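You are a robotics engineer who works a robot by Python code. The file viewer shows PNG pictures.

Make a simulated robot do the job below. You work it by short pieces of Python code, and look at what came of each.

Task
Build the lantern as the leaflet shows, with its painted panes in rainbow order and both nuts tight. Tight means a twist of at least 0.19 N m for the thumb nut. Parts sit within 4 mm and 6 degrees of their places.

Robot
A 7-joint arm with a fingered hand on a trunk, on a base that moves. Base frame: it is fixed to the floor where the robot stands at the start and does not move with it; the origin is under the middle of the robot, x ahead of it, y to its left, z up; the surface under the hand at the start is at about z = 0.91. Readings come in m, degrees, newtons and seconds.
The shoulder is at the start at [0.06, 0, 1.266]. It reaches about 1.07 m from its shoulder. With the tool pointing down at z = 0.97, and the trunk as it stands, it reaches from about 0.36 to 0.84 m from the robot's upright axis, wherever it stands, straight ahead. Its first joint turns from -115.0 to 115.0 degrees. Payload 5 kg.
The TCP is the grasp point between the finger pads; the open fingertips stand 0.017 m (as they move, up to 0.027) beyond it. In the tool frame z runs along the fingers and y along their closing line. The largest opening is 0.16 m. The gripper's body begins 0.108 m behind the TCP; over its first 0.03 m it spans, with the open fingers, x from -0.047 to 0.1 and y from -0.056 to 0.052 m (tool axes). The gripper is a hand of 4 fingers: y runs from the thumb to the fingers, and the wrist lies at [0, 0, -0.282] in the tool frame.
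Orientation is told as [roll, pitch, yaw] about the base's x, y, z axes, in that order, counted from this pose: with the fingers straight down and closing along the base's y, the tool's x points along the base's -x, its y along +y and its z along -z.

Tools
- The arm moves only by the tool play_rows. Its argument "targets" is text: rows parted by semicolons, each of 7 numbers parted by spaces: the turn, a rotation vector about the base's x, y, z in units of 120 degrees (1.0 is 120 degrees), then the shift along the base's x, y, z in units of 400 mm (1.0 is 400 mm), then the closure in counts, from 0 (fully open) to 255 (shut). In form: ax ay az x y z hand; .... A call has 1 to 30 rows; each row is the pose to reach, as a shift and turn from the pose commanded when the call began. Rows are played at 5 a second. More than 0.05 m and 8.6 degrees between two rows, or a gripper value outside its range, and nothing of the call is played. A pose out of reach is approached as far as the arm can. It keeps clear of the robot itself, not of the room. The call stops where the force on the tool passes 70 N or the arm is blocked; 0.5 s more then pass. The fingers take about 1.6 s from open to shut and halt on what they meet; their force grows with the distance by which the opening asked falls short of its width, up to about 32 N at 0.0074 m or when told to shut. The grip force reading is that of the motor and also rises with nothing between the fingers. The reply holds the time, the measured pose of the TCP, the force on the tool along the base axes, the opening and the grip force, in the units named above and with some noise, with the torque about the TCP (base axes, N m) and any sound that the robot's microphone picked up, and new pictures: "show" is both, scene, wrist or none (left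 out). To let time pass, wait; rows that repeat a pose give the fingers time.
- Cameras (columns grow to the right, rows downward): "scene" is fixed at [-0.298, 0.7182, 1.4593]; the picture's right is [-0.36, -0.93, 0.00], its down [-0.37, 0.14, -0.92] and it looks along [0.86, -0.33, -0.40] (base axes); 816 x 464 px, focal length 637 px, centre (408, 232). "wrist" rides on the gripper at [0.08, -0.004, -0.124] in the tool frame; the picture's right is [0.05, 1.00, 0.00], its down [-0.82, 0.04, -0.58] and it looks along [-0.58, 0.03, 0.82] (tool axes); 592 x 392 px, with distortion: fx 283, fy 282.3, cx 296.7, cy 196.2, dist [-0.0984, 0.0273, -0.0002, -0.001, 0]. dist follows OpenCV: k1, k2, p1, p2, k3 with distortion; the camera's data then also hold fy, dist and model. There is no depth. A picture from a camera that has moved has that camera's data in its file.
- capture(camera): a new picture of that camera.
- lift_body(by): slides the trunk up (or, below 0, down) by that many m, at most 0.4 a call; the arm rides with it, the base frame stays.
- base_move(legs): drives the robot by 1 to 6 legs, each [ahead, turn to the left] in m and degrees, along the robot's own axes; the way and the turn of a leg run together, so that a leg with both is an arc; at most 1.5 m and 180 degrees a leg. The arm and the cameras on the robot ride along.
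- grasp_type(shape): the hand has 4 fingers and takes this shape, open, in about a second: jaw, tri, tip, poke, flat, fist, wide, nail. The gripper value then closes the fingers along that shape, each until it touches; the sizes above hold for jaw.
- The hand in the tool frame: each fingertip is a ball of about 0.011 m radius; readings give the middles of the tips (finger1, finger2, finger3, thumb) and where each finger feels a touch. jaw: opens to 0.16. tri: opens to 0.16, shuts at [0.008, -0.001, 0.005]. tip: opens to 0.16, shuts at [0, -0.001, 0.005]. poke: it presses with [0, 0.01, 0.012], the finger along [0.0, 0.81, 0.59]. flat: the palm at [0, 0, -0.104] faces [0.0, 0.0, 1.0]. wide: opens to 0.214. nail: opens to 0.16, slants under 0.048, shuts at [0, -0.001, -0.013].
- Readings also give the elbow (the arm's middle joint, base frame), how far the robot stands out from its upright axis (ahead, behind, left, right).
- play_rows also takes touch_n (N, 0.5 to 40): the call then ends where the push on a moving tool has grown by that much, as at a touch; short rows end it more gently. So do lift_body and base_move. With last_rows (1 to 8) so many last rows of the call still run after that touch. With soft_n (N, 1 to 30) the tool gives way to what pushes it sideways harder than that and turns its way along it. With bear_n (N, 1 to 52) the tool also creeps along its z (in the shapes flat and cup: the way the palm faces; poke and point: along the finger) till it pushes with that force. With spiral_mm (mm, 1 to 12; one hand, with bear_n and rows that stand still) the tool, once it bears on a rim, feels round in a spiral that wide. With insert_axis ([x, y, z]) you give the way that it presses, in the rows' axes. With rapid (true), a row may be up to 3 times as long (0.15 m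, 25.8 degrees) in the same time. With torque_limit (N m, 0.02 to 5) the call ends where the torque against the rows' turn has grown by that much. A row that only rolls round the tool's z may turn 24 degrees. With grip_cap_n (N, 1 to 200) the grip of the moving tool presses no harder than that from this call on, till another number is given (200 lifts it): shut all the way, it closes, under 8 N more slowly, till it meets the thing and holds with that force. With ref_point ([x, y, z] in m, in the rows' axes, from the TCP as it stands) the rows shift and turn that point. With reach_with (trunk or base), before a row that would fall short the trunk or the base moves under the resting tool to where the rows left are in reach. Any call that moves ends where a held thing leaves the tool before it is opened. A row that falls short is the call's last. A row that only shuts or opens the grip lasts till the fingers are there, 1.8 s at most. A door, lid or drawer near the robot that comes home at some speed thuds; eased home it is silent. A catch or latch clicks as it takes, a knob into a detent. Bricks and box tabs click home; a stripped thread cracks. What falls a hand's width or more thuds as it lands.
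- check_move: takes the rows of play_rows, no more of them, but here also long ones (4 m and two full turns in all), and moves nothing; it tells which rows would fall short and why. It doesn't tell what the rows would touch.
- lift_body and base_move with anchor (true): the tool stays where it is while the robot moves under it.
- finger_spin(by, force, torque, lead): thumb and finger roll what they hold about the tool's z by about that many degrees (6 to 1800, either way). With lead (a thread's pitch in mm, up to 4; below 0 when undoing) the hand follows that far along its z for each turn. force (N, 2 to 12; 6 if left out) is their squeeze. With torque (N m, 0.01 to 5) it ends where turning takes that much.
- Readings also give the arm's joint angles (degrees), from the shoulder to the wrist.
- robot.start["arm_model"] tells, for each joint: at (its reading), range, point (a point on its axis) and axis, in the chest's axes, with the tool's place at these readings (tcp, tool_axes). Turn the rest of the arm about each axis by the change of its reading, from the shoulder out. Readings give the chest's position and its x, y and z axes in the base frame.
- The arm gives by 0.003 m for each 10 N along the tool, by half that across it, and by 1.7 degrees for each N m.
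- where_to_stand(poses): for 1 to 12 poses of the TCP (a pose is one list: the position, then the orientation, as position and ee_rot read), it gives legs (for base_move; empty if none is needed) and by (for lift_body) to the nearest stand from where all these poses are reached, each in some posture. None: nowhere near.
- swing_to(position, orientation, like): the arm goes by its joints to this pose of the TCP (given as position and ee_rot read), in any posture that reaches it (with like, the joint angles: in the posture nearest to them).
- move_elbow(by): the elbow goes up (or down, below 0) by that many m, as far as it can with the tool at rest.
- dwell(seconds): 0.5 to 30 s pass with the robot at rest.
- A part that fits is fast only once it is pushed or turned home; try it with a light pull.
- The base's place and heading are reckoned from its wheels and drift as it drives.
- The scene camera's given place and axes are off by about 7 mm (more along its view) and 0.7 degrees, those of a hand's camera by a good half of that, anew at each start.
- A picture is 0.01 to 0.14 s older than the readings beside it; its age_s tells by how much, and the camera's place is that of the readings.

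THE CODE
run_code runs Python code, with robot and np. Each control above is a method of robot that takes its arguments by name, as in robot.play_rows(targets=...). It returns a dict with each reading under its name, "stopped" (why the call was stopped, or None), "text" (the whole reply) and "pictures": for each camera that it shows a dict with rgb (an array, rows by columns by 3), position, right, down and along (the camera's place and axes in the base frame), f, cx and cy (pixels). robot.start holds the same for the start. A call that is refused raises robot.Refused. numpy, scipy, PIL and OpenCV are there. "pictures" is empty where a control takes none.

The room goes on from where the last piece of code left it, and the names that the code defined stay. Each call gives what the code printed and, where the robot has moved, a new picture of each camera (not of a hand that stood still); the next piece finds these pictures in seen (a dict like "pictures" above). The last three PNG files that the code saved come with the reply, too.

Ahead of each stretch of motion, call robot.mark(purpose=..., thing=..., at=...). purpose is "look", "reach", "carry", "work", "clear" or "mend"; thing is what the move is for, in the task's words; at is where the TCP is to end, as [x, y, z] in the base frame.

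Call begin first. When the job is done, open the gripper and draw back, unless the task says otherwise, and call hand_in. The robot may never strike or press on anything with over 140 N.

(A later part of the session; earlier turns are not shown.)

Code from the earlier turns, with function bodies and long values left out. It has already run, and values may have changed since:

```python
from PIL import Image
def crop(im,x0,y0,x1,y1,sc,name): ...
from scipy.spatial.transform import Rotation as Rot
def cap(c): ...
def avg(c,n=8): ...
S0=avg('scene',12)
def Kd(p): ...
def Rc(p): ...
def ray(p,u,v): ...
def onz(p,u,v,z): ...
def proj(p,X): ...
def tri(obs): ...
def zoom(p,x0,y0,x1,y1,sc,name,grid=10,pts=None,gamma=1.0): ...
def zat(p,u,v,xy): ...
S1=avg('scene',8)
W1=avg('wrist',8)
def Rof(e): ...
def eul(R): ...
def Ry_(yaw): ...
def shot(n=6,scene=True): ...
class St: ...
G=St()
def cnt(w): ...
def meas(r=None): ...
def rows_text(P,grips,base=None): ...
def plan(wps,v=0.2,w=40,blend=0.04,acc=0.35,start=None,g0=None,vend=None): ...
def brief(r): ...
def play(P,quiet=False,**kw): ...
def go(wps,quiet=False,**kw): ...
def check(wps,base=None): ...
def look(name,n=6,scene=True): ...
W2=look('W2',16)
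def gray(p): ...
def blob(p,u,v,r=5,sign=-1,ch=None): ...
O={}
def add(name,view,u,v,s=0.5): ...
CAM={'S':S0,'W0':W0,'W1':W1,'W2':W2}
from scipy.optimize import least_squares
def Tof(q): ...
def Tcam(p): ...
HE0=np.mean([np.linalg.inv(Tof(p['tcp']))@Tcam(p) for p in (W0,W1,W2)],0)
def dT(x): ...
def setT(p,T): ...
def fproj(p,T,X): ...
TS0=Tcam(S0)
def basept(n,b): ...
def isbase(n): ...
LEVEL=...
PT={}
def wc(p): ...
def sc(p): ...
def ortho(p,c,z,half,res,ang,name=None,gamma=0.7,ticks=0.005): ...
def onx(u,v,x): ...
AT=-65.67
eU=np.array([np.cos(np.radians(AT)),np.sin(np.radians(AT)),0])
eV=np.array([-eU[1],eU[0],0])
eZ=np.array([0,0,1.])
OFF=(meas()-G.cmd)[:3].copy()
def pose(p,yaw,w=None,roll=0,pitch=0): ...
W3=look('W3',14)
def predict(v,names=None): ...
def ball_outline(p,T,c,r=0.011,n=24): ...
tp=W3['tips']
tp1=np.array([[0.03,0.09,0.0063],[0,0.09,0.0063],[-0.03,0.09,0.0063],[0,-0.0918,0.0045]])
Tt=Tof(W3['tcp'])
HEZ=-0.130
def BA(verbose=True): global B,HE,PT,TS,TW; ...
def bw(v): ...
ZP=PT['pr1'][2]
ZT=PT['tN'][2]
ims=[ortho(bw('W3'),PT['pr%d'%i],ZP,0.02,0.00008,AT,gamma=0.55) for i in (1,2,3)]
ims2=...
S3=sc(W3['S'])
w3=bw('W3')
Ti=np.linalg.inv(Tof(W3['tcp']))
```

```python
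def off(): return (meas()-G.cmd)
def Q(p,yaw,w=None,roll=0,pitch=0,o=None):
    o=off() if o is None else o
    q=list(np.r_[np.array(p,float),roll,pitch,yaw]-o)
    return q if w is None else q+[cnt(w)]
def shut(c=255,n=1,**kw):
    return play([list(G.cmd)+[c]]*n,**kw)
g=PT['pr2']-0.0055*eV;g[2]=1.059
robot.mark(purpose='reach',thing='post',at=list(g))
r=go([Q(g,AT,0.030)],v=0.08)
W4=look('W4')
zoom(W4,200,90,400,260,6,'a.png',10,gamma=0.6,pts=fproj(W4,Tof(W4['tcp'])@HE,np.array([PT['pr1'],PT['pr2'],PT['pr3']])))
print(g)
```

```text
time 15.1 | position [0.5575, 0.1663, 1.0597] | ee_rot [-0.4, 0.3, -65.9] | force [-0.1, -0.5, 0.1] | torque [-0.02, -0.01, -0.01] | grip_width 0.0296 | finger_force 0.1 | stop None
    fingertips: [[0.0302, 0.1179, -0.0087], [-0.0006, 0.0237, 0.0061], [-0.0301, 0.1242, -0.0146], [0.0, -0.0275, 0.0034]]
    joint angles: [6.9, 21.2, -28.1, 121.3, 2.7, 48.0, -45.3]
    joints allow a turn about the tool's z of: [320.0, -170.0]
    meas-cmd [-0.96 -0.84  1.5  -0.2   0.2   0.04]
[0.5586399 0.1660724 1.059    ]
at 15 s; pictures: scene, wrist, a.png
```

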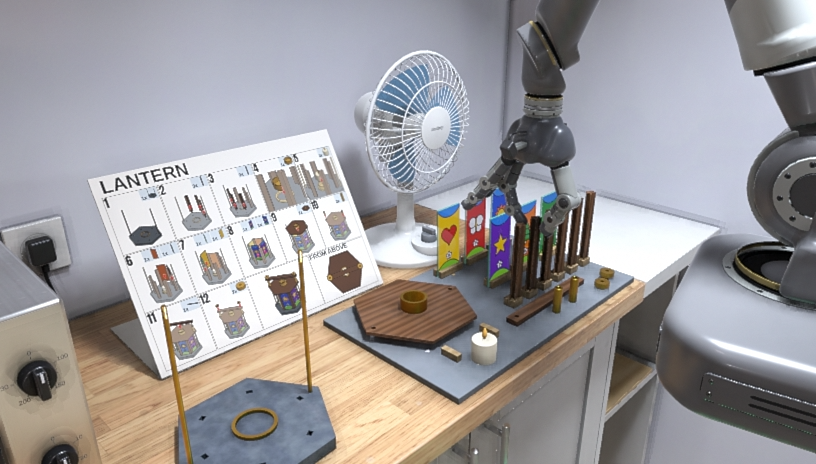

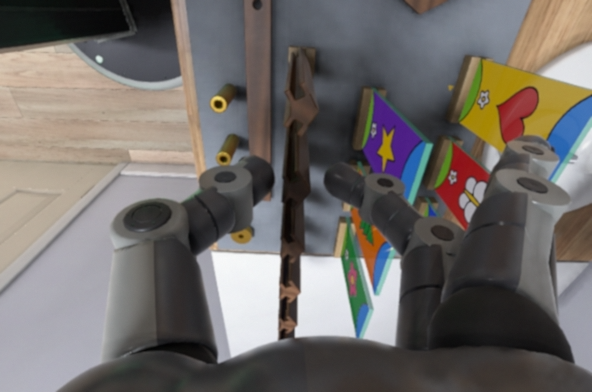

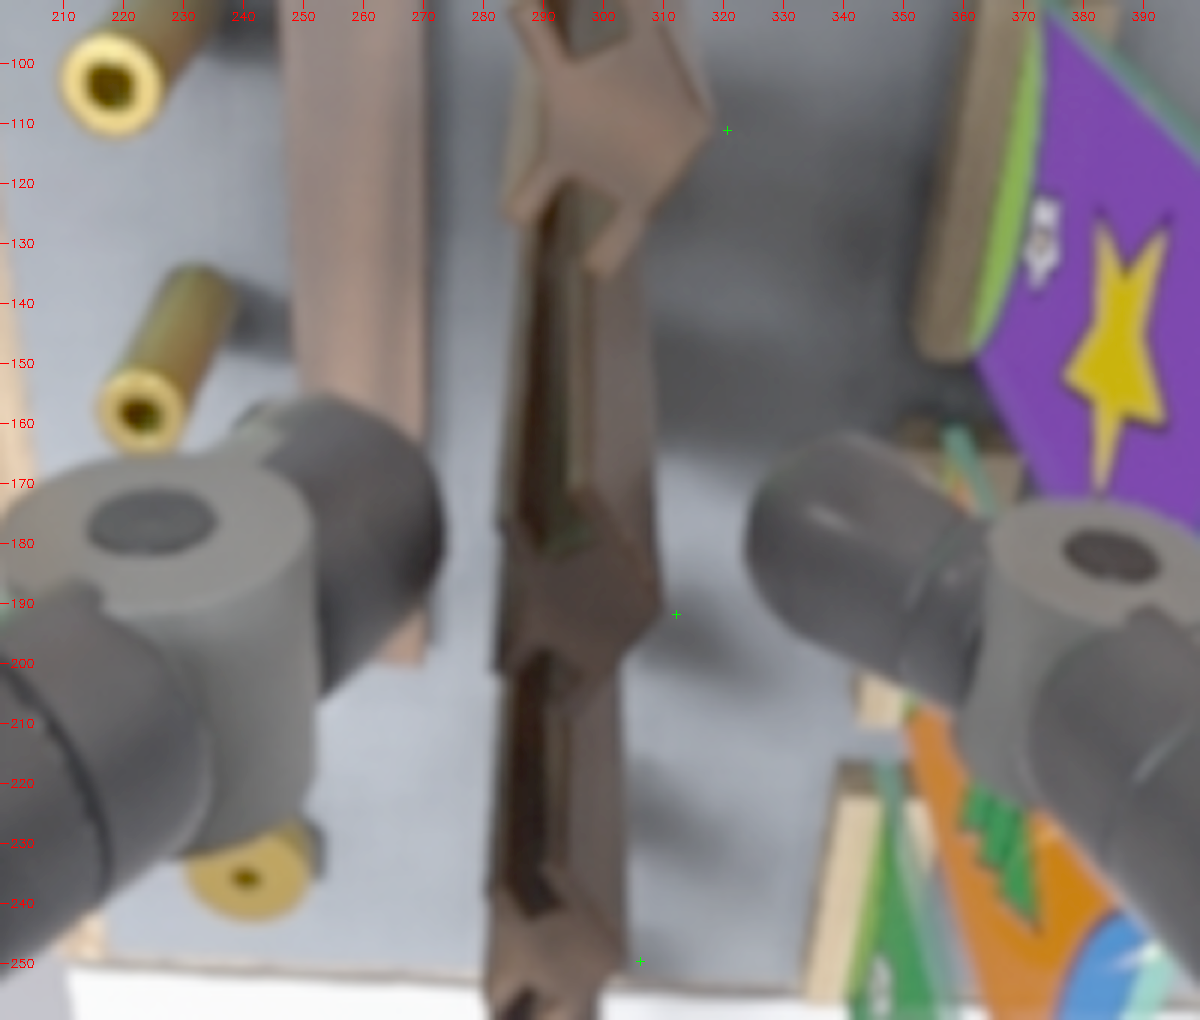

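```python
CAM['W4']=W4
for v in ['W0','W1','W2','W3','W4']:
    p=CAM[v];D=np.linalg.inv(Tof(p['tcp']))@Tcam(p)@np.linalg.inv(HE0)
    print(v,(D[:3,3]*1e3).round(2),np.degrees(Rot.from_matrix(D[:3,:3]).as_rotvec()).round(2))
pr=predict('W4')
for n,r_ in [('bhL',6),('sp1',5),('sp2',5),('n2',4)]:
    b=blob(W4,*(pr[n]+[-1,0]),r_);print(n,pr[n],b);add(n,'W4',*b,0.3)
for n,uv in {'pr1':(318.7,110.5),'pr2':(310.3,190.5),'pr3':(304.7,248)}.items(): add(n,'W4',*uv,0.5);print(n,pr[n],uv)
T2=Tcam(W4)@np.linalg.inv(HE0)@HE
print({n:fproj(W4,T2,PT[n])[0].round(1) for n in ['bhL','sp1','sp2','n2','pr1','pr2','pr3']})
print(cap('wrist')['position'],W4['position'])
```

```text
W0 [ 0.26 -1.01 -0.18] [ 0.05 -0.01  0.04]
W1 [-0.27 -0.12 -0.39] [ 0.02  0.05 -0.02]
W2 [0.02 1.14 0.57] [-0.07 -0.03 -0.02]
W3 [ 1.26 -1.64  0.39] [ 0.11 -0.1   0.11]
W4 [ 1.1   0.37 -0.01] [-0.21 -0.09  0.06]
bhL [258.6   4.6] (np.float64(256.41), np.float64(3.76))
sp1 [219.5 105. ] (np.float64(217.88), np.float64(103.97))
sp2 [224.4 159.5] (np.float64(222.93), np.float64(158.66))
n2 [241.9 236.5] (np.float64(240.53), np.float64(235.97))
pr1 [320.8 111.2] (318.7, 110.5)
pr2 [312.2 191.9] (310.3, 190.5)
pr3 [306.2 249.7] (304.7, 248)
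{'bhL': array([257.4,   5.9]), 'sp1': array([218.7, 106.3]), 'sp2': array([223.7, 160.6]), 'n2': array([241.4, 237. ]), 'pr1': array([319.7, 113.6]), 'pr2': array([311.4, 193.5]), 'pr3': array([305.6, 250.8])}
[0.5223 0.2391 1.1853] [0.5223 0.2391 1.1853]
at 15 s; pictures: none, as the robot has not moved
```

```python
zoom(W4,380,40,592,240,6,'a.png',10,gamma=0.7,pts=list(pr.values()))
zoom(W4,260,230,400,345,8,'b.png',10,gamma=0.7,pts=list(pr.values()))
print(pr)
```

```text
{'bhL': array([258.6,   4.6]), 'bhR': array([261.9, 191.6]), 'n1': array([226.9, 207.4]), 'n2': array([241.9, 236.5]), 'puR': array([404. , 224.8]), 'puL': array([431.5, 143.9]), 'reR': array([497.1, 269.8]), 'reL': array([536.4, 211.2]), 'yeR': array([550.9, 187.3]), 'grR': array([359.6, 342.9]), 'grL': array([372.5, 308.7]), 'orR': array([377.4, 296. ]), 'blL': array([486. , 285.5]), 'lR': array([421.3,  14.9]), 'tR': array([219.2, 247.5]), 'sp1': array([219.5, 105. ]), 'sp2': array([224.4, 159.5]), 'po1': array([298.5, 112.6]), 'po2': array([295.1, 190.6]), 'po3': array([292.1, 249. ]), 'po4': array([289.2, 291.4]), 'po5': array([287.1, 324.3]), 'po6': array([285.4, 350.3]), 'pr1': array([320.8, 111.2]), 'pr2': array([312.2, 191.9]), 'pr3': array([306.2, 249.7]), 'pr4': array([301.8, 292.5]), 'pr5': array([298.1, 325.3]), 'pr6': array([295.5, 351. ])}
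at 15 s; pictures: a.png, b.png
```

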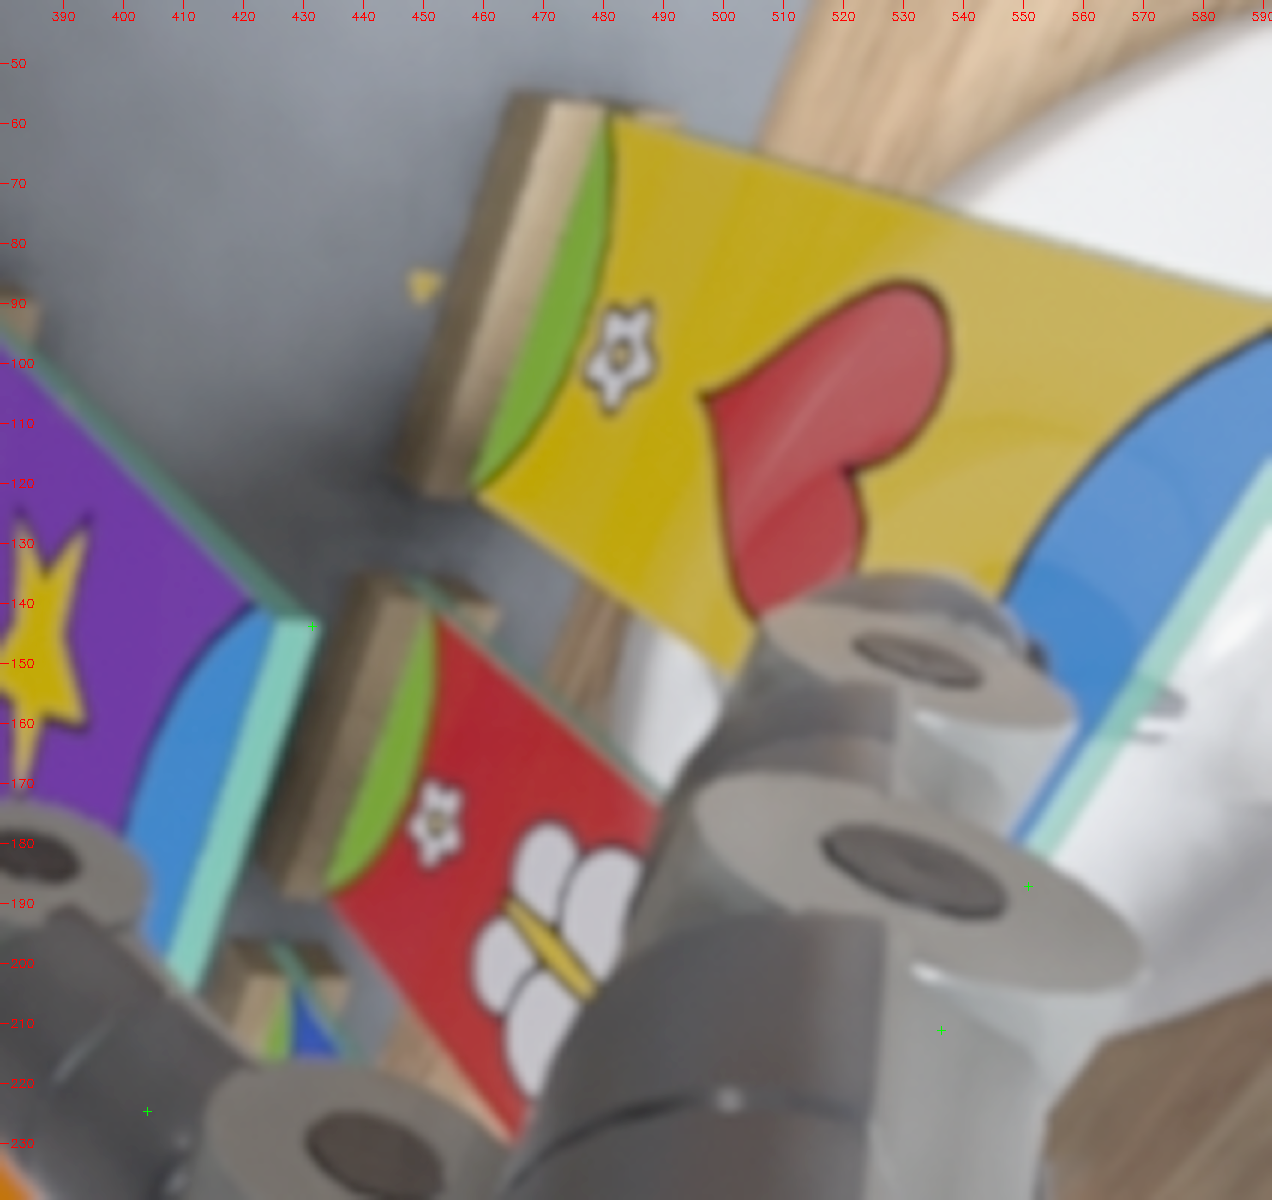

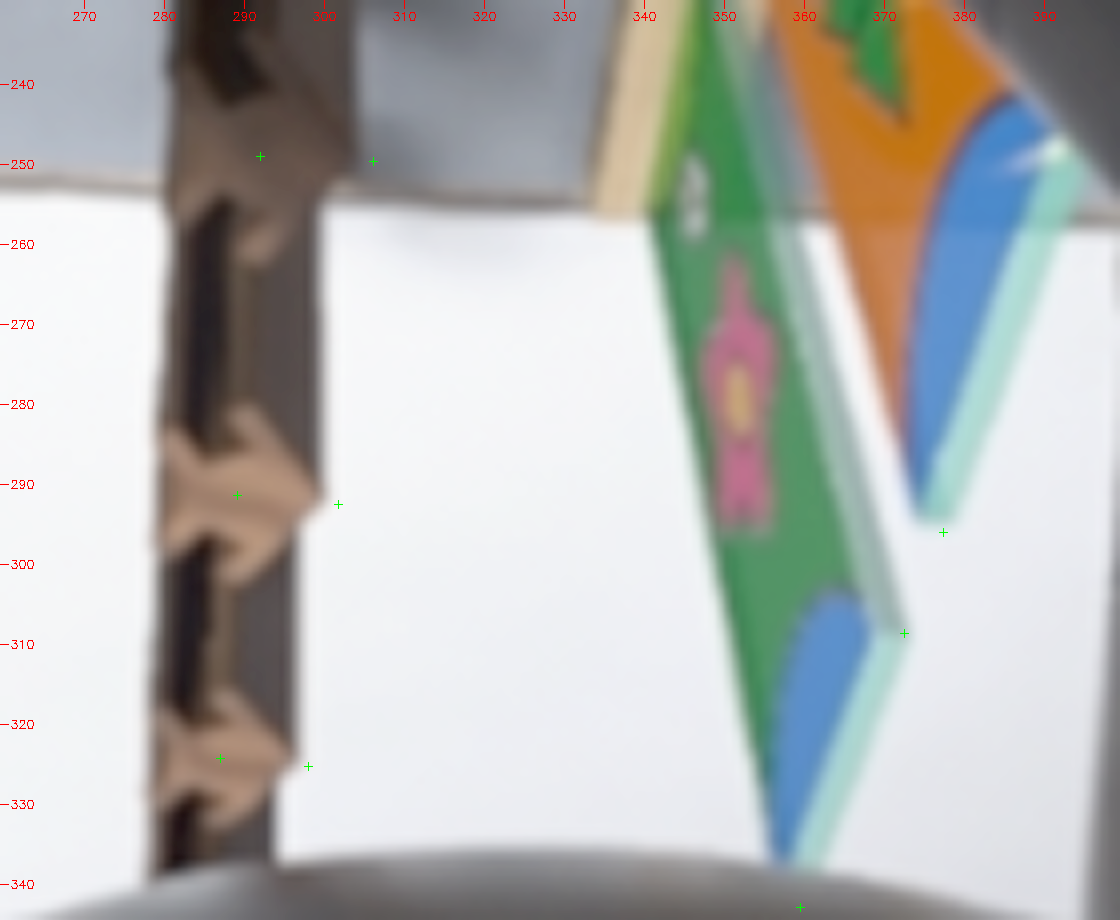

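```python
for n,uv in {'puL':(429.3,142.5),'orR':(376.2,294.7),'grL':(371.2,307.7),'pr4':(300.3,291.2),'pr5':(296.7,324)}.items(): add(n,'W4',*uv,0.5)
for n,uv in {'crumb':{'W3':(432.3,82.5),'W4':(450,87),'W0':(230.3,241),'S':(453,274)},'fy':{'W3':(459.7,92.5),'W4':(482.7,98.5),'W2':(304,201.3),'S':(448.3,254.7)},'fr':{'W3':(434.5,163.3),'W4':(452.3,176.5),'W2':(246.5,198.3),'S':(475,242.3)}}.items():
    for v,a in uv.items(): add(n,v,*a,0.4)
import inspect
SIGP=np.array([7e-4]*3+[2.5e-3]*3)
def BA(verbose=True):
    global HE,TS,B,PT,TW
    free=[n for n in O if not isbase(n)];views=[v for v in CAM if v!='S']
    X0=[]
    for n in free:
        if n in PT: X0.append(PT[n])
        elif len(O[n])>1: X0.append(tri([(sc(S0) if v=='S' else wc(CAM[v]),*o[:2]) for v,o in O[n].items()])[0])
        else: (v,o),=O[n].items();X0.append(onz(CAM[v],o[0],o[1],0.915))
    x0=np.r_[np.zeros(15),B,np.zeros(6*len(views)),np.ravel(X0)]
    T0={v:Tof(CAM[v]['tcp']) for v in views}
    def unpack(x):
        he=HE0@dT(x[6:12]);T={'S':TS0@dT(x[:6])}
        for i,v in enumerate(views):
            T[v]=T0[v]@dT(x[23+6*i:29+6*i])@he
            if v=='W0': T[v]=dT([x[12],x[13],0,0,0,x[14]])@T[v]
        P=dict(zip(free,x[23+6*len(views):].reshape(-1,3)))
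        for n in O:
            if isbase(n): P[n]=basept(n,x[15:23])
        return he,T,P
    byv={v:[(n,O[n][v]) for n in O if v in O[n]] for v in CAM}
    def res(x):
        he,T,P=unpack(x);r=[x[:3]/0.015,x[3:6]/0.012,x[6:9]/0.005,x[9:12]/0.007,x[12:14]/0.01,[x[14]/0.02],[(he[2,3]-HEZ)/0.0002]]
        r.append((x[23:23+6*len(views)].reshape(-1,6)/SIGP).ravel())
        for v,l in byv.items():
            if l:
                o=np.array([a[1] for a in l]);r.append(((fproj(CAM[v],T[v],np.array([P[a[0]] for a in l]))-o[:,:2])/o[:,2:3]).ravel())
        for g in LEVEL:
            z=np.array([P[n][2] for n in g if n in P]);r.append((z-z.mean())/0.0003)
        return np.concatenate(r)
    s=least_squares(res,x0,loss='soft_l1',f_scale=1.5,x_scale='jac');x=s.x
    HE,TW,PT=unpack(x);TS=TW['S'];B=x[15:23]
    sd=np.sqrt(np.diag(np.linalg.pinv(s.jac.T@s.jac)))
    if verbose:
        print('cost',round(s.cost,1),len(s.fun));print('he',HE[:3,3].round(4),np.degrees(x[9:12]).round(2),'sd',(sd[6:9]*1e3).round(1),np.degrees(sd[9:12]).round(2));print('base',B.round(4),sd[15:23].round(4))
        for n in O:
            e={v:(fproj(CAM[v],TW[v],PT[n])[0]-o[:2]).round(1) for v,o in O[n].items()}
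            if verbose>1 or max(np.abs(a).max() for a in e.values())>1.2: print(n,PT[n].round(4),e)
def qof(T,ref=0):
    e=eul(T[:3,:3]);e[2]+=360*np.round((ref-e[2])/360);return np.r_[T[:3,3],e]
SC=np.array([1e3,1e3,1e3,1,1,1])
def compare():
    for v in CAM:
        if v in('S','W0'): continue
        p=CAM[v];q=qof(TW[v]@np.linalg.inv(HE),p['tcp'][5]);qc=qof(Tcam(p)@np.linalg.inv(HE0),p['tcp'][5])
        print(v,'read',((p['tcp']-q)*SC).round(2),'cam',((qc-q)*SC).round(2),'cmd',((p['cmd']-q)*SC).round(2) if 'cmd' in p else '')
BA();compare()
```

```text
cost 37.9 415
he [ 0.0842 -0.0062 -0.13  ] [0.42 0.12 0.07] sd [0.7 0.6 0.4] [0.1  0.11 0.13]
base [  0.3782   0.6632   0.9243 -62.5512   0.071    0.1038   0.0889   1.1325] [0.0012 0.0011 0.001  0.1401 0.0002 0.0004 0.0004 0.001 ]
W1 read [ 0.06 -0.04 -0.19  0.02 -0.04 -0.08] cam [ 0.35  0.02  0.2  -0.    0.01 -0.07] cmd 
W2 read [-0.07  0.09  0.3  -0.04 -0.06  0.04] cam [-0.56  1.11 -0.27  0.04 -0.09  0.07] cmd [-1.67  0.59 -1.8  -0.04 -0.16 -0.06]
W3 read [ 0.6  -0.01  0.09  0.05  0.02  0.03] cam [-1.42  0.46 -0.31 -0.06 -0.08 -0.09] cmd [ 0.42  1.06 -0.71 -0.15  0.12 -0.24]
W4 read [-0.56 -0.04 -0.33 -0.13  0.05  0.01] cam [-0.67  1.12 -0.32  0.08 -0.04 -0.06] cmd [ 0.41  0.8  -1.83  0.07 -0.15 -0.03]
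at 15 s; pictures: none, as the robot has not moved
```

```python
print(qof(TW['W4']@np.linalg.inv(HE)).round(4),PT['pr2']-0.0055*eV)
r=shut(255,grip_cap_n=20)
W5=look('W5')
zoom(W5,200,90,400,260,6,'a.png',10,gamma=0.6)
```

```text
[  0.5581   0.1663   1.06    -0.2716   0.2543 -65.9052] [0.55831587 0.16626667 1.06253509]
time 16.8 | position [0.5578, 0.1666, 1.0597] | ee_rot [-0.4, 0.3, -65.9] | force [0.8, 0.0, -0.9] | torque [0.01, -0.03, -0.01] | grip_width 0.0112 | finger_force 20.5 | stop None
    mean force: [0.25, 0.03, 0.17]
    fingertips: [[0.03, 0.1078, -0.0024], [0.0002, 0.0148, 0.0052], [-0.0301, 0.1112, -0.0052], [0.0003, -0.015, 0.0032]]
    touch: [-, [0.0007, 0.0081, 0.0053], -, [-0.0001, -0.0059, 0.003]]
    joint angles: [6.9, 21.2, -28.1, 121.3, 2.7, 47.9, -45.3]
    joints allow a turn about the tool's z of: [320.0, -170.0]
    meas-cmd [-0.66 -0.54  1.5  -0.2   0.2   0.04]
at 17 s; pictures: scene, wrist, a.png
```

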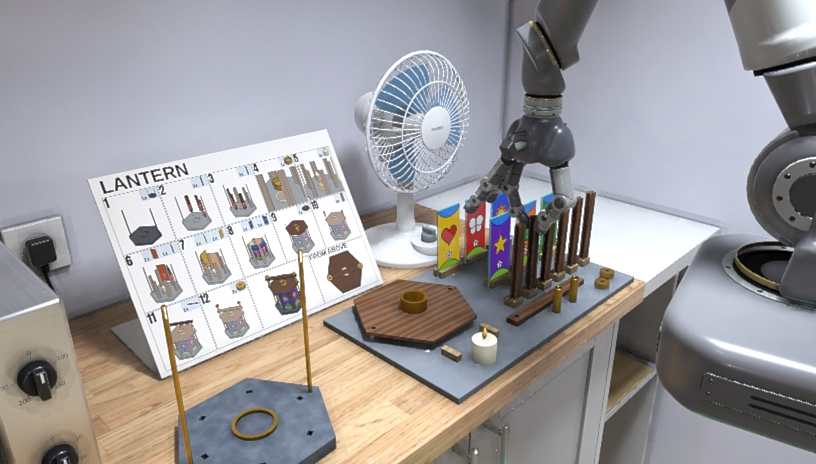

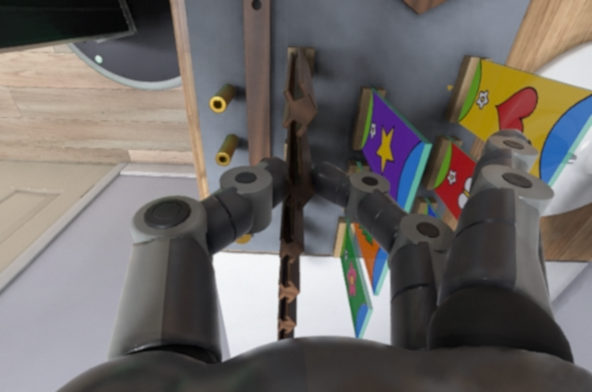

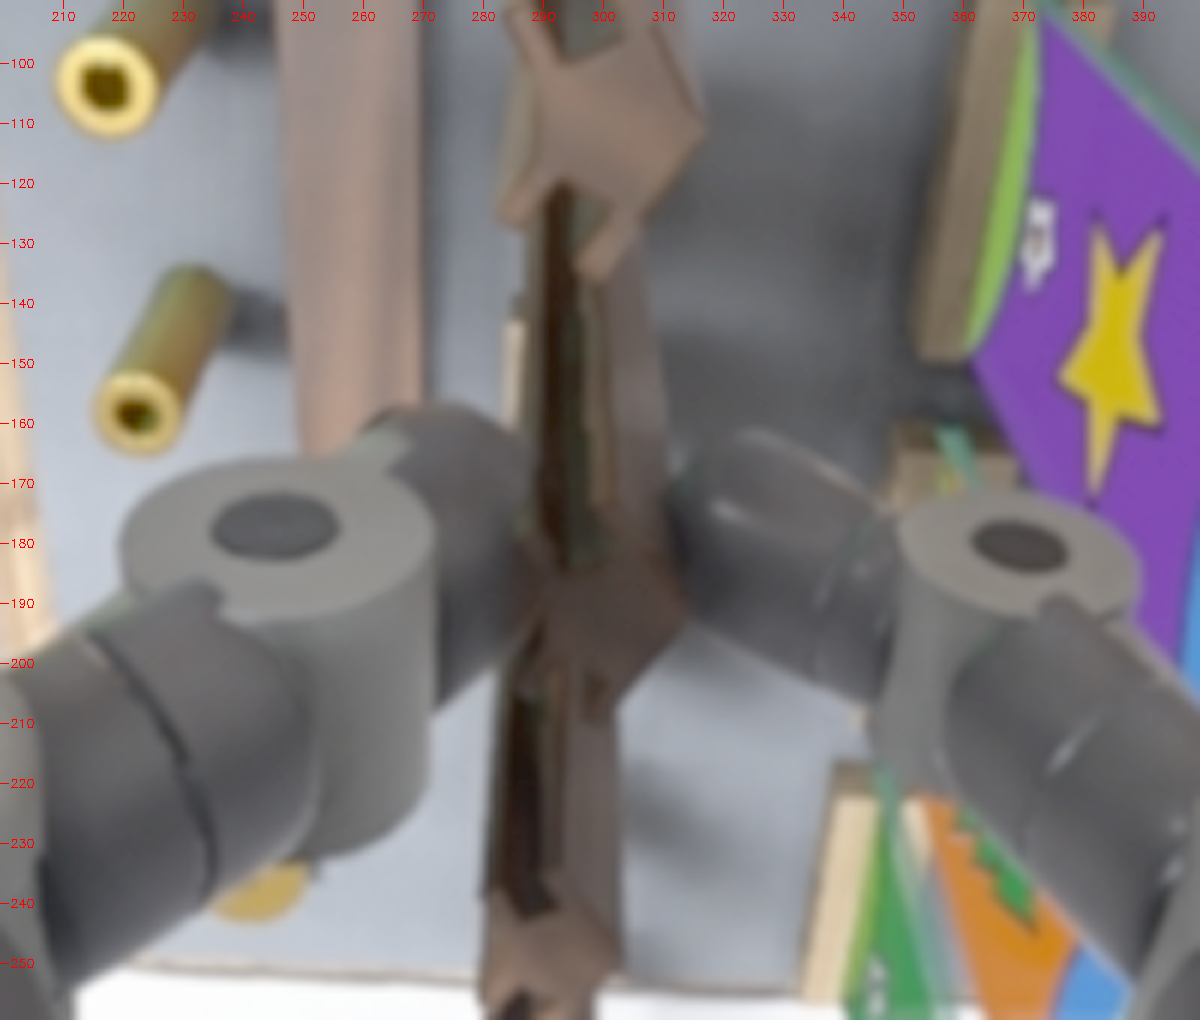

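```python
Sx=sc(S0)
def uv_(X): X=np.array(X);return np.array([-X@eU,X@eV,X[2]]).round(3)
ZC=0.9065
for n,a in [('leafBL',(161,378.7)),('leafBR',(383,283.5))]: print(n,onz(Sx,*a,ZC).round(3),uv_(onz(Sx,*a,ZC)))
for n,a,b in [('leaf 11 label',(151,325),None)]: pass
X,e=tri([(Sx,345.3,270.7),(bw('W2'),406.3,250.5)]);print('leaf hexcentre',X,uv_(X),e)
X,e=tri([(Sx,300,238),(bw('W1'),56.5,321)]);print('leaf 9',X,uv_(X),e)
X,e=tri([(Sx,428,229),(bw('W2'),270,253)]);print('fan knob',X,uv_(X),e)
print('fan cage bottom',[uv_(zat(Sx,420,192,-u*eU[:2]+v*eV[:2])) for u,v in[(-0.1,0.85),(-0.1,0.9)]])
for z in (1.0,1.03,1.06): print(z,uv_(onz(bw('W2'),265,305,z)),uv_(onz(Sx,412,192,z)))
for v in (0.82,0.85,0.88):
    r_=ray(Sx,434,130);t=(v-Sx['position']@eV)/(r_@eV);print('hub',uv_(Sx['position']+t*r_))
print('oven foot',uv_(onz(bw('W1'),335,232,ZC+0.01)),uv_(onz(bw('W1'),296,330,ZC+0.01)))
for u in(0.62,0.65): 
    r_=ray(Sx,62,300);t=(u+Sx['position']@eU)/(-r_@eU);print('oven top corner',uv_(Sx['position']+t*r_))
print('lantern',uv_([B[0],B[1],B[2]]),'post2',uv_(PT['pr2']),'yellow',uv_(PT['yeL']))
```

```text
leafBL [0.548 0.77  0.906] [0.476 0.817 0.906]
leafBR [0.707 0.381 0.906] [0.056 0.801 0.906]
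leaf hexcentre [0.69967599 0.45283904 0.94898632] [0.124 0.824 0.949] [array([0.1, 0.1]), array([0. , 0.2])]
leaf 9 [0.7026266  0.52738836 1.03112673] [0.191 0.858 1.031] [array([ 0.2, -4.4]), array([ 3.8, -3.9])]
fan knob [0.79186381 0.2554212  0.96241567] [-0.094  0.827  0.962] [array([0.1, 0.1]), array([0. , 0.1])]
fan cage bottom [array([-0.097,  0.853,  1.033]), array([-0.122,  0.876,  1.021])]
1.0 [-0.098  0.907  1.   ] [-0.153  0.929  1.   ]
1.03 [-0.096  0.862  1.03 ] [-0.092  0.87   1.03 ]
1.06 [-0.093  0.817  1.06 ] [-0.031  0.811  1.06 ]
hub [-0.099  0.82   1.163]
hub [-0.132  0.85   1.152]
hub [-0.166  0.88   1.14 ]
oven foot [0.623 0.639 0.916] [0.641 0.968 0.916]
oven top corner [0.62  0.638 1.162]
oven top corner [0.65  0.516 1.222]
lantern [0.448 0.618 0.924] post2 [-0.079  0.583  1.063] yellow [-0.019  0.738  1.046]
at 17 s; pictures: none, as the robot has not moved
```

```python
def UV(u,v,z): return -u*eU+v*eV+z*eZ
def Lp(R,ph,z):
    t=np.radians(B[3]+ph);return np.array([B[0]+R*np.cos(t),B[1]+R*np.sin(t),z])
def chain(pts,rs,n=4):
    out=[]
    for (a,ra),(b,rb) in zip(zip(pts[:-1],rs[:-1]),zip(pts[1:],rs[1:])):
        for t in np.linspace(0,1,n+1): out.append(np.r_[np.array(a)*(1-t)+np.array(b)*t,ra*(1-t)+rb*t])
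    return out
def hand_spheres(w,shape='tip'):
    f=np.interp(w,[0,0.046,0.07,0.16],[0.054,0.062,0.065,0.066]);th=np.interp(w,[0,0.046,0.07,0.16],[0.059,0.0655,0.067,0.066])
    fd=np.interp(w,[0,0.046,0.07,0.16],[0.033,0.051,0.06,0.08]);td=np.interp(w,[0,0.046,0.07,0.16],[0.024,0.045,0.054,0.081])
    S={}
    S['thumb']=chain([(0,-0.036,-0.112),(0,-th,-0.05),(0,-td,-0.014),(0,-w/2-0.013,0.004)],[0.018,0.016,0.0135,0.012])
    def fing(x): return chain([(x,0.033,-0.11),(x,f,-0.048),(x,fd,-0.009),(x,w/2+0.011,0.006)],[0.013,0.013,0.012,0.011])
    S['f2']=fing(0)
    for n,x in(('f1',0.03),('f3',-0.03)):
        S[n]=fing(x) if shape=='jaw' else chain([(x,0.033,-0.11),(x,0.077,-0.057),(x,0.104,-0.026),(x,0.123,-0.012)],[0.013,0.013,0.012,0.011])+chain([(x,0.07,-0.052),(x,0.108,-0.002)],[0.012,0.011])
    S['body']=[np.r_[0.035*np.cos(a),0.038*np.sin(a),z,0.012] for a in np.linspace(0,2*np.pi,16,endpoint=False) for z in(-0.116,-0.14)]+[np.r_[x,y,-0.116,0.012] for x in(-0.018,0,0.018) for y in(-0.02,0,0.02)]+[np.r_[x,0.038,-0.12,0.013] for x in(-0.034,0.034)]+[np.r_[0,-0.034,-0.13,0.024],np.r_[0,0,-0.2,0.036],np.r_[0,0,-0.28,0.065]]
    S['cam']=[np.r_[0.088,-0.006,-0.136,0.019],np.r_[0.06,-0.005,-0.135,0.009]]
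    return S
OBS={}
def cyl(c,r,zt): return lambda X:(lambda a,b:np.hypot(np.maximum(a,0),np.maximum(b,0))+np.minimum(np.maximum(a,b),0))(np.hypot(X[:,0]-c[0],X[:,1]-c[1])-r,X[:,2]-zt)
def box(c,ang,hx,hy,zt):
    a=np.radians(ang);ex=np.array([np.cos(a),np.sin(a)]);ey=np.array([-ex[1],ex[0]])
    def f(X):
        d=X[:,:2]-np.array(c[:2]);q=np.c_[abs(d@ex)-hx,abs(d@ey)-hy,X[:,2]-zt]
        return np.linalg.norm(np.maximum(q,0),axis=1)+np.minimum(q.max(1),0)
    return f
def postobs(c,outward,zt): return box(np.array(c[:2])-0.0014*np.array([np.cos(np.radians(outward)),np.sin(np.radians(outward))]),outward,0.0075,0.0125,zt)
OBS['oven']=box(UV(0.87,0.82,0),AT,0.25,0.185,1.17)
def leaf(X):
    u=-X@eU;v=X@eV;z=X[:,2]-ZC;n=-(v-0.799-0.038*(u-0.056))*0.883+z*0.469;s_=(v-0.8)*0.469+z*0.883
    q=np.c_[np.maximum(0.056-u,u-0.476),n,s_-0.285];return np.linalg.norm(np.maximum(q,0),axis=1)+np.minimum(q.max(1),0)
OBS['leaflet']=leaf
def fan(X):
    d=X-UV(-0.1,0.865,1.16);rr=np.hypot(d@eU,d[:,2]);return np.hypot(np.maximum(rr-0.085,0),d@eV)-0.048
OBS['fan']=fan
for ph in(0,180): OBS['rod%d'%ph]=cyl(Lp(B[6],ph,0),0.003,B[7])
for i in range(1,7): OBS['tp%d'%i]=postobs(PT['pr%d'%i]-0.0065*eV,AT+90,ZP)
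PANE={'violet':(PT['puL']+PT['puR'])/2,'red':(PT['reL']+PT['reR'])/2,'yellow':(PT['yeL']+PT['yeR'])/2,'green':(PT['grL']+PT['grR'])/2,'orange':PT['orR']-0.0296*eU,'blue':PT['blL']+0.0296*eU}
for k,c in PANE.items(): OBS[k]=box(c,AT,0.0296,0.002,c[2])
LID=(PT['lhL']+PT['lhR'])/2
OBS['lid']=cyl(LID,0.1,LID[2]);OBS['chim']=cyl(LID,0.0225,LID[2]+0.023)
for k in('sp1','sp2'): OBS[k]=cyl(PT[k],0.0065,PT[k][2])
CAND=onz(bw('W2'),490,33,ZT+0.036);OBS['candle']=cyl(CAND,0.0195,ZT+0.056)
OBS['counter']=lambda X:X[:,2]-ZT
def clear(P,shape='tip',held=None,skip=(),w=None,show=4,lim=0.02):
    P=np.atleast_2d(P);D=[P[0]] if len(P)==1 else [a+(b-a)*t for a,b in zip(P[:-1],P[1:]) for t in(0,.25,.5,.75)]+[P[-1]]
    best={}
    for i,q in enumerate(D):
        ww=w if w is not None else 0.16*(1-q[6]/255)
        S=hand_spheres(ww,shape)
        if held is not None: S['held']=held
        R=Rof(q[3:6])
        for n,l in S.items():
            l=np.array(l);X=l[:,:3]@R.T+q[:3]+OFF
            for k,f in OBS.items():
                if k in skip or (n,k) in skip: continue
                d=(f(X)-l[:,3]).min()
                if d<best.get((n,k),(9,0))[0]: best[(n,k)]=(d,i/4)
    out=sorted(best.items(),key=lambda a:a[1][0])
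    print('clear(%d rows):'%len(P),['%s-%s %.1f@%.0f'%(k[0],k[1],v[0]*1e3,v[1]) for k,v in out[:show] if v[0]<lim])
OFF=np.array([-0.0005,-0.0009,0.0013])
POSTH=chain([(0,0,0),(0,0,0.13)],[0.0125,0.0125],10)
def Pq(p,yaw,w=None,roll=0,pitch=0,c=None):
    q=list(np.array(p,float)-OFF)+[roll,pitch,yaw]
    return q+([c] if c is not None else [] if w is None else [cnt(w)])
del OBS['tp2']
c=G.cmd[:3]+OFF
y120=B[3]+120-90
S120=Lp(B[4],120,0)
wps=[Pq(c+[0,0,0.06],AT),Pq(c-0.04*eV+[0,0,0.085],AT),Pq(UV(0.05,0.55,1.17),AT),Pq(UV(0.30,0.68,1.18),AT+15),Pq([S120[0],S120[1],1.175],y120),Pq([S120[0],S120[1],1.10],y120)]
P=plan(wps,blend=[0.025,0.02,0.08,0.08,0.04]);clear(P,held=POSTH,w=0.013,show=8)
check(wps)
```

```text
clear(22 rows): ['held-counter 9.4@0', 'held-tp1 12.4@4', 'held-tp3 19.0@2']
every row is in reach
fingertips at the last pose, as now bent (base frame): [[0.45, 0.831, 1.102], [0.425, 0.736, 1.095], [0.503, 0.802, 1.105], [0.409, 0.711, 1.097]]
at 17 s; pictures: scene, wrist
```

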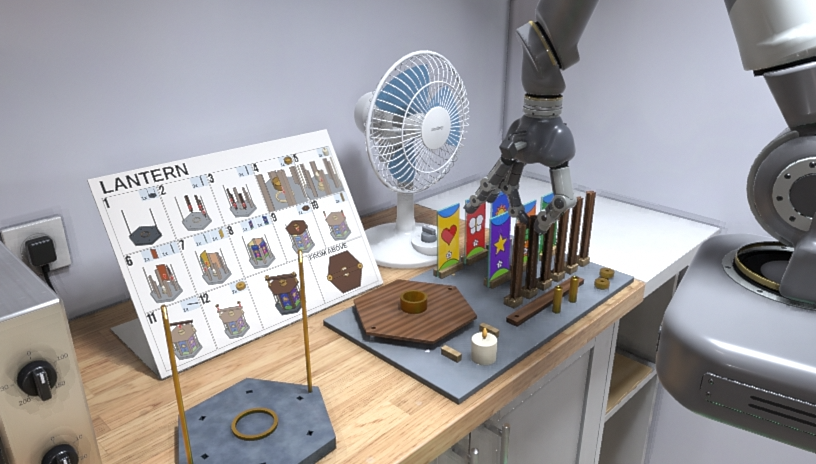

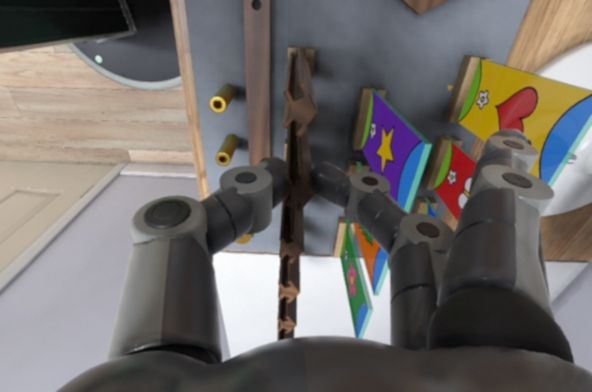

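```python
wps[-1]=Pq([S120[0],S120[1],1.09],y120)
robot.mark(purpose='carry',thing='post to its socket in the base',at=[S120[0],S120[1],1.058])
r=go(wps,blend=[0.025,0.02,0.08,0.08,0.04],acc=0.25)
W6=look('W6',12)
zoom(W6,180,20,460,260,5,'a.png',10,gamma=0.6)
zoom(W6['S'],130,230,340,464,6,'b.png',10,gamma=0.7)
```

```text
time 22.1 | position [0.4179, 0.7248, 1.0884] | ee_rot [0.1, 0.0, -32.7] | force [-0.2, 0.7, -0.3] | torque [0.01, 0.02, 0.02] | grip_width 0.0108 | finger_force 19.8 | stop None
    fingertips: [[0.0302, 0.1033, 0.0016], [0.0002, 0.0148, 0.0052], [-0.0301, 0.0961, 0.0034], [0.0003, -0.015, 0.0032]]
    touch: [-, [0.0001, 0.0077, 0.0056], -, [0.0006, -0.0055, 0.0033]]
    joint angles: [-29.9, 44.2, -5.1, 73.2, -16.6, 73.8, -17.1]
    joints allow a turn about the tool's z of: [270.0, -170.0]
    meas-cmd [ 0.93  0.84 -0.3   0.1   0.   -0.15]
at 22 s; pictures: scene, wrist, a.png, b.png
```

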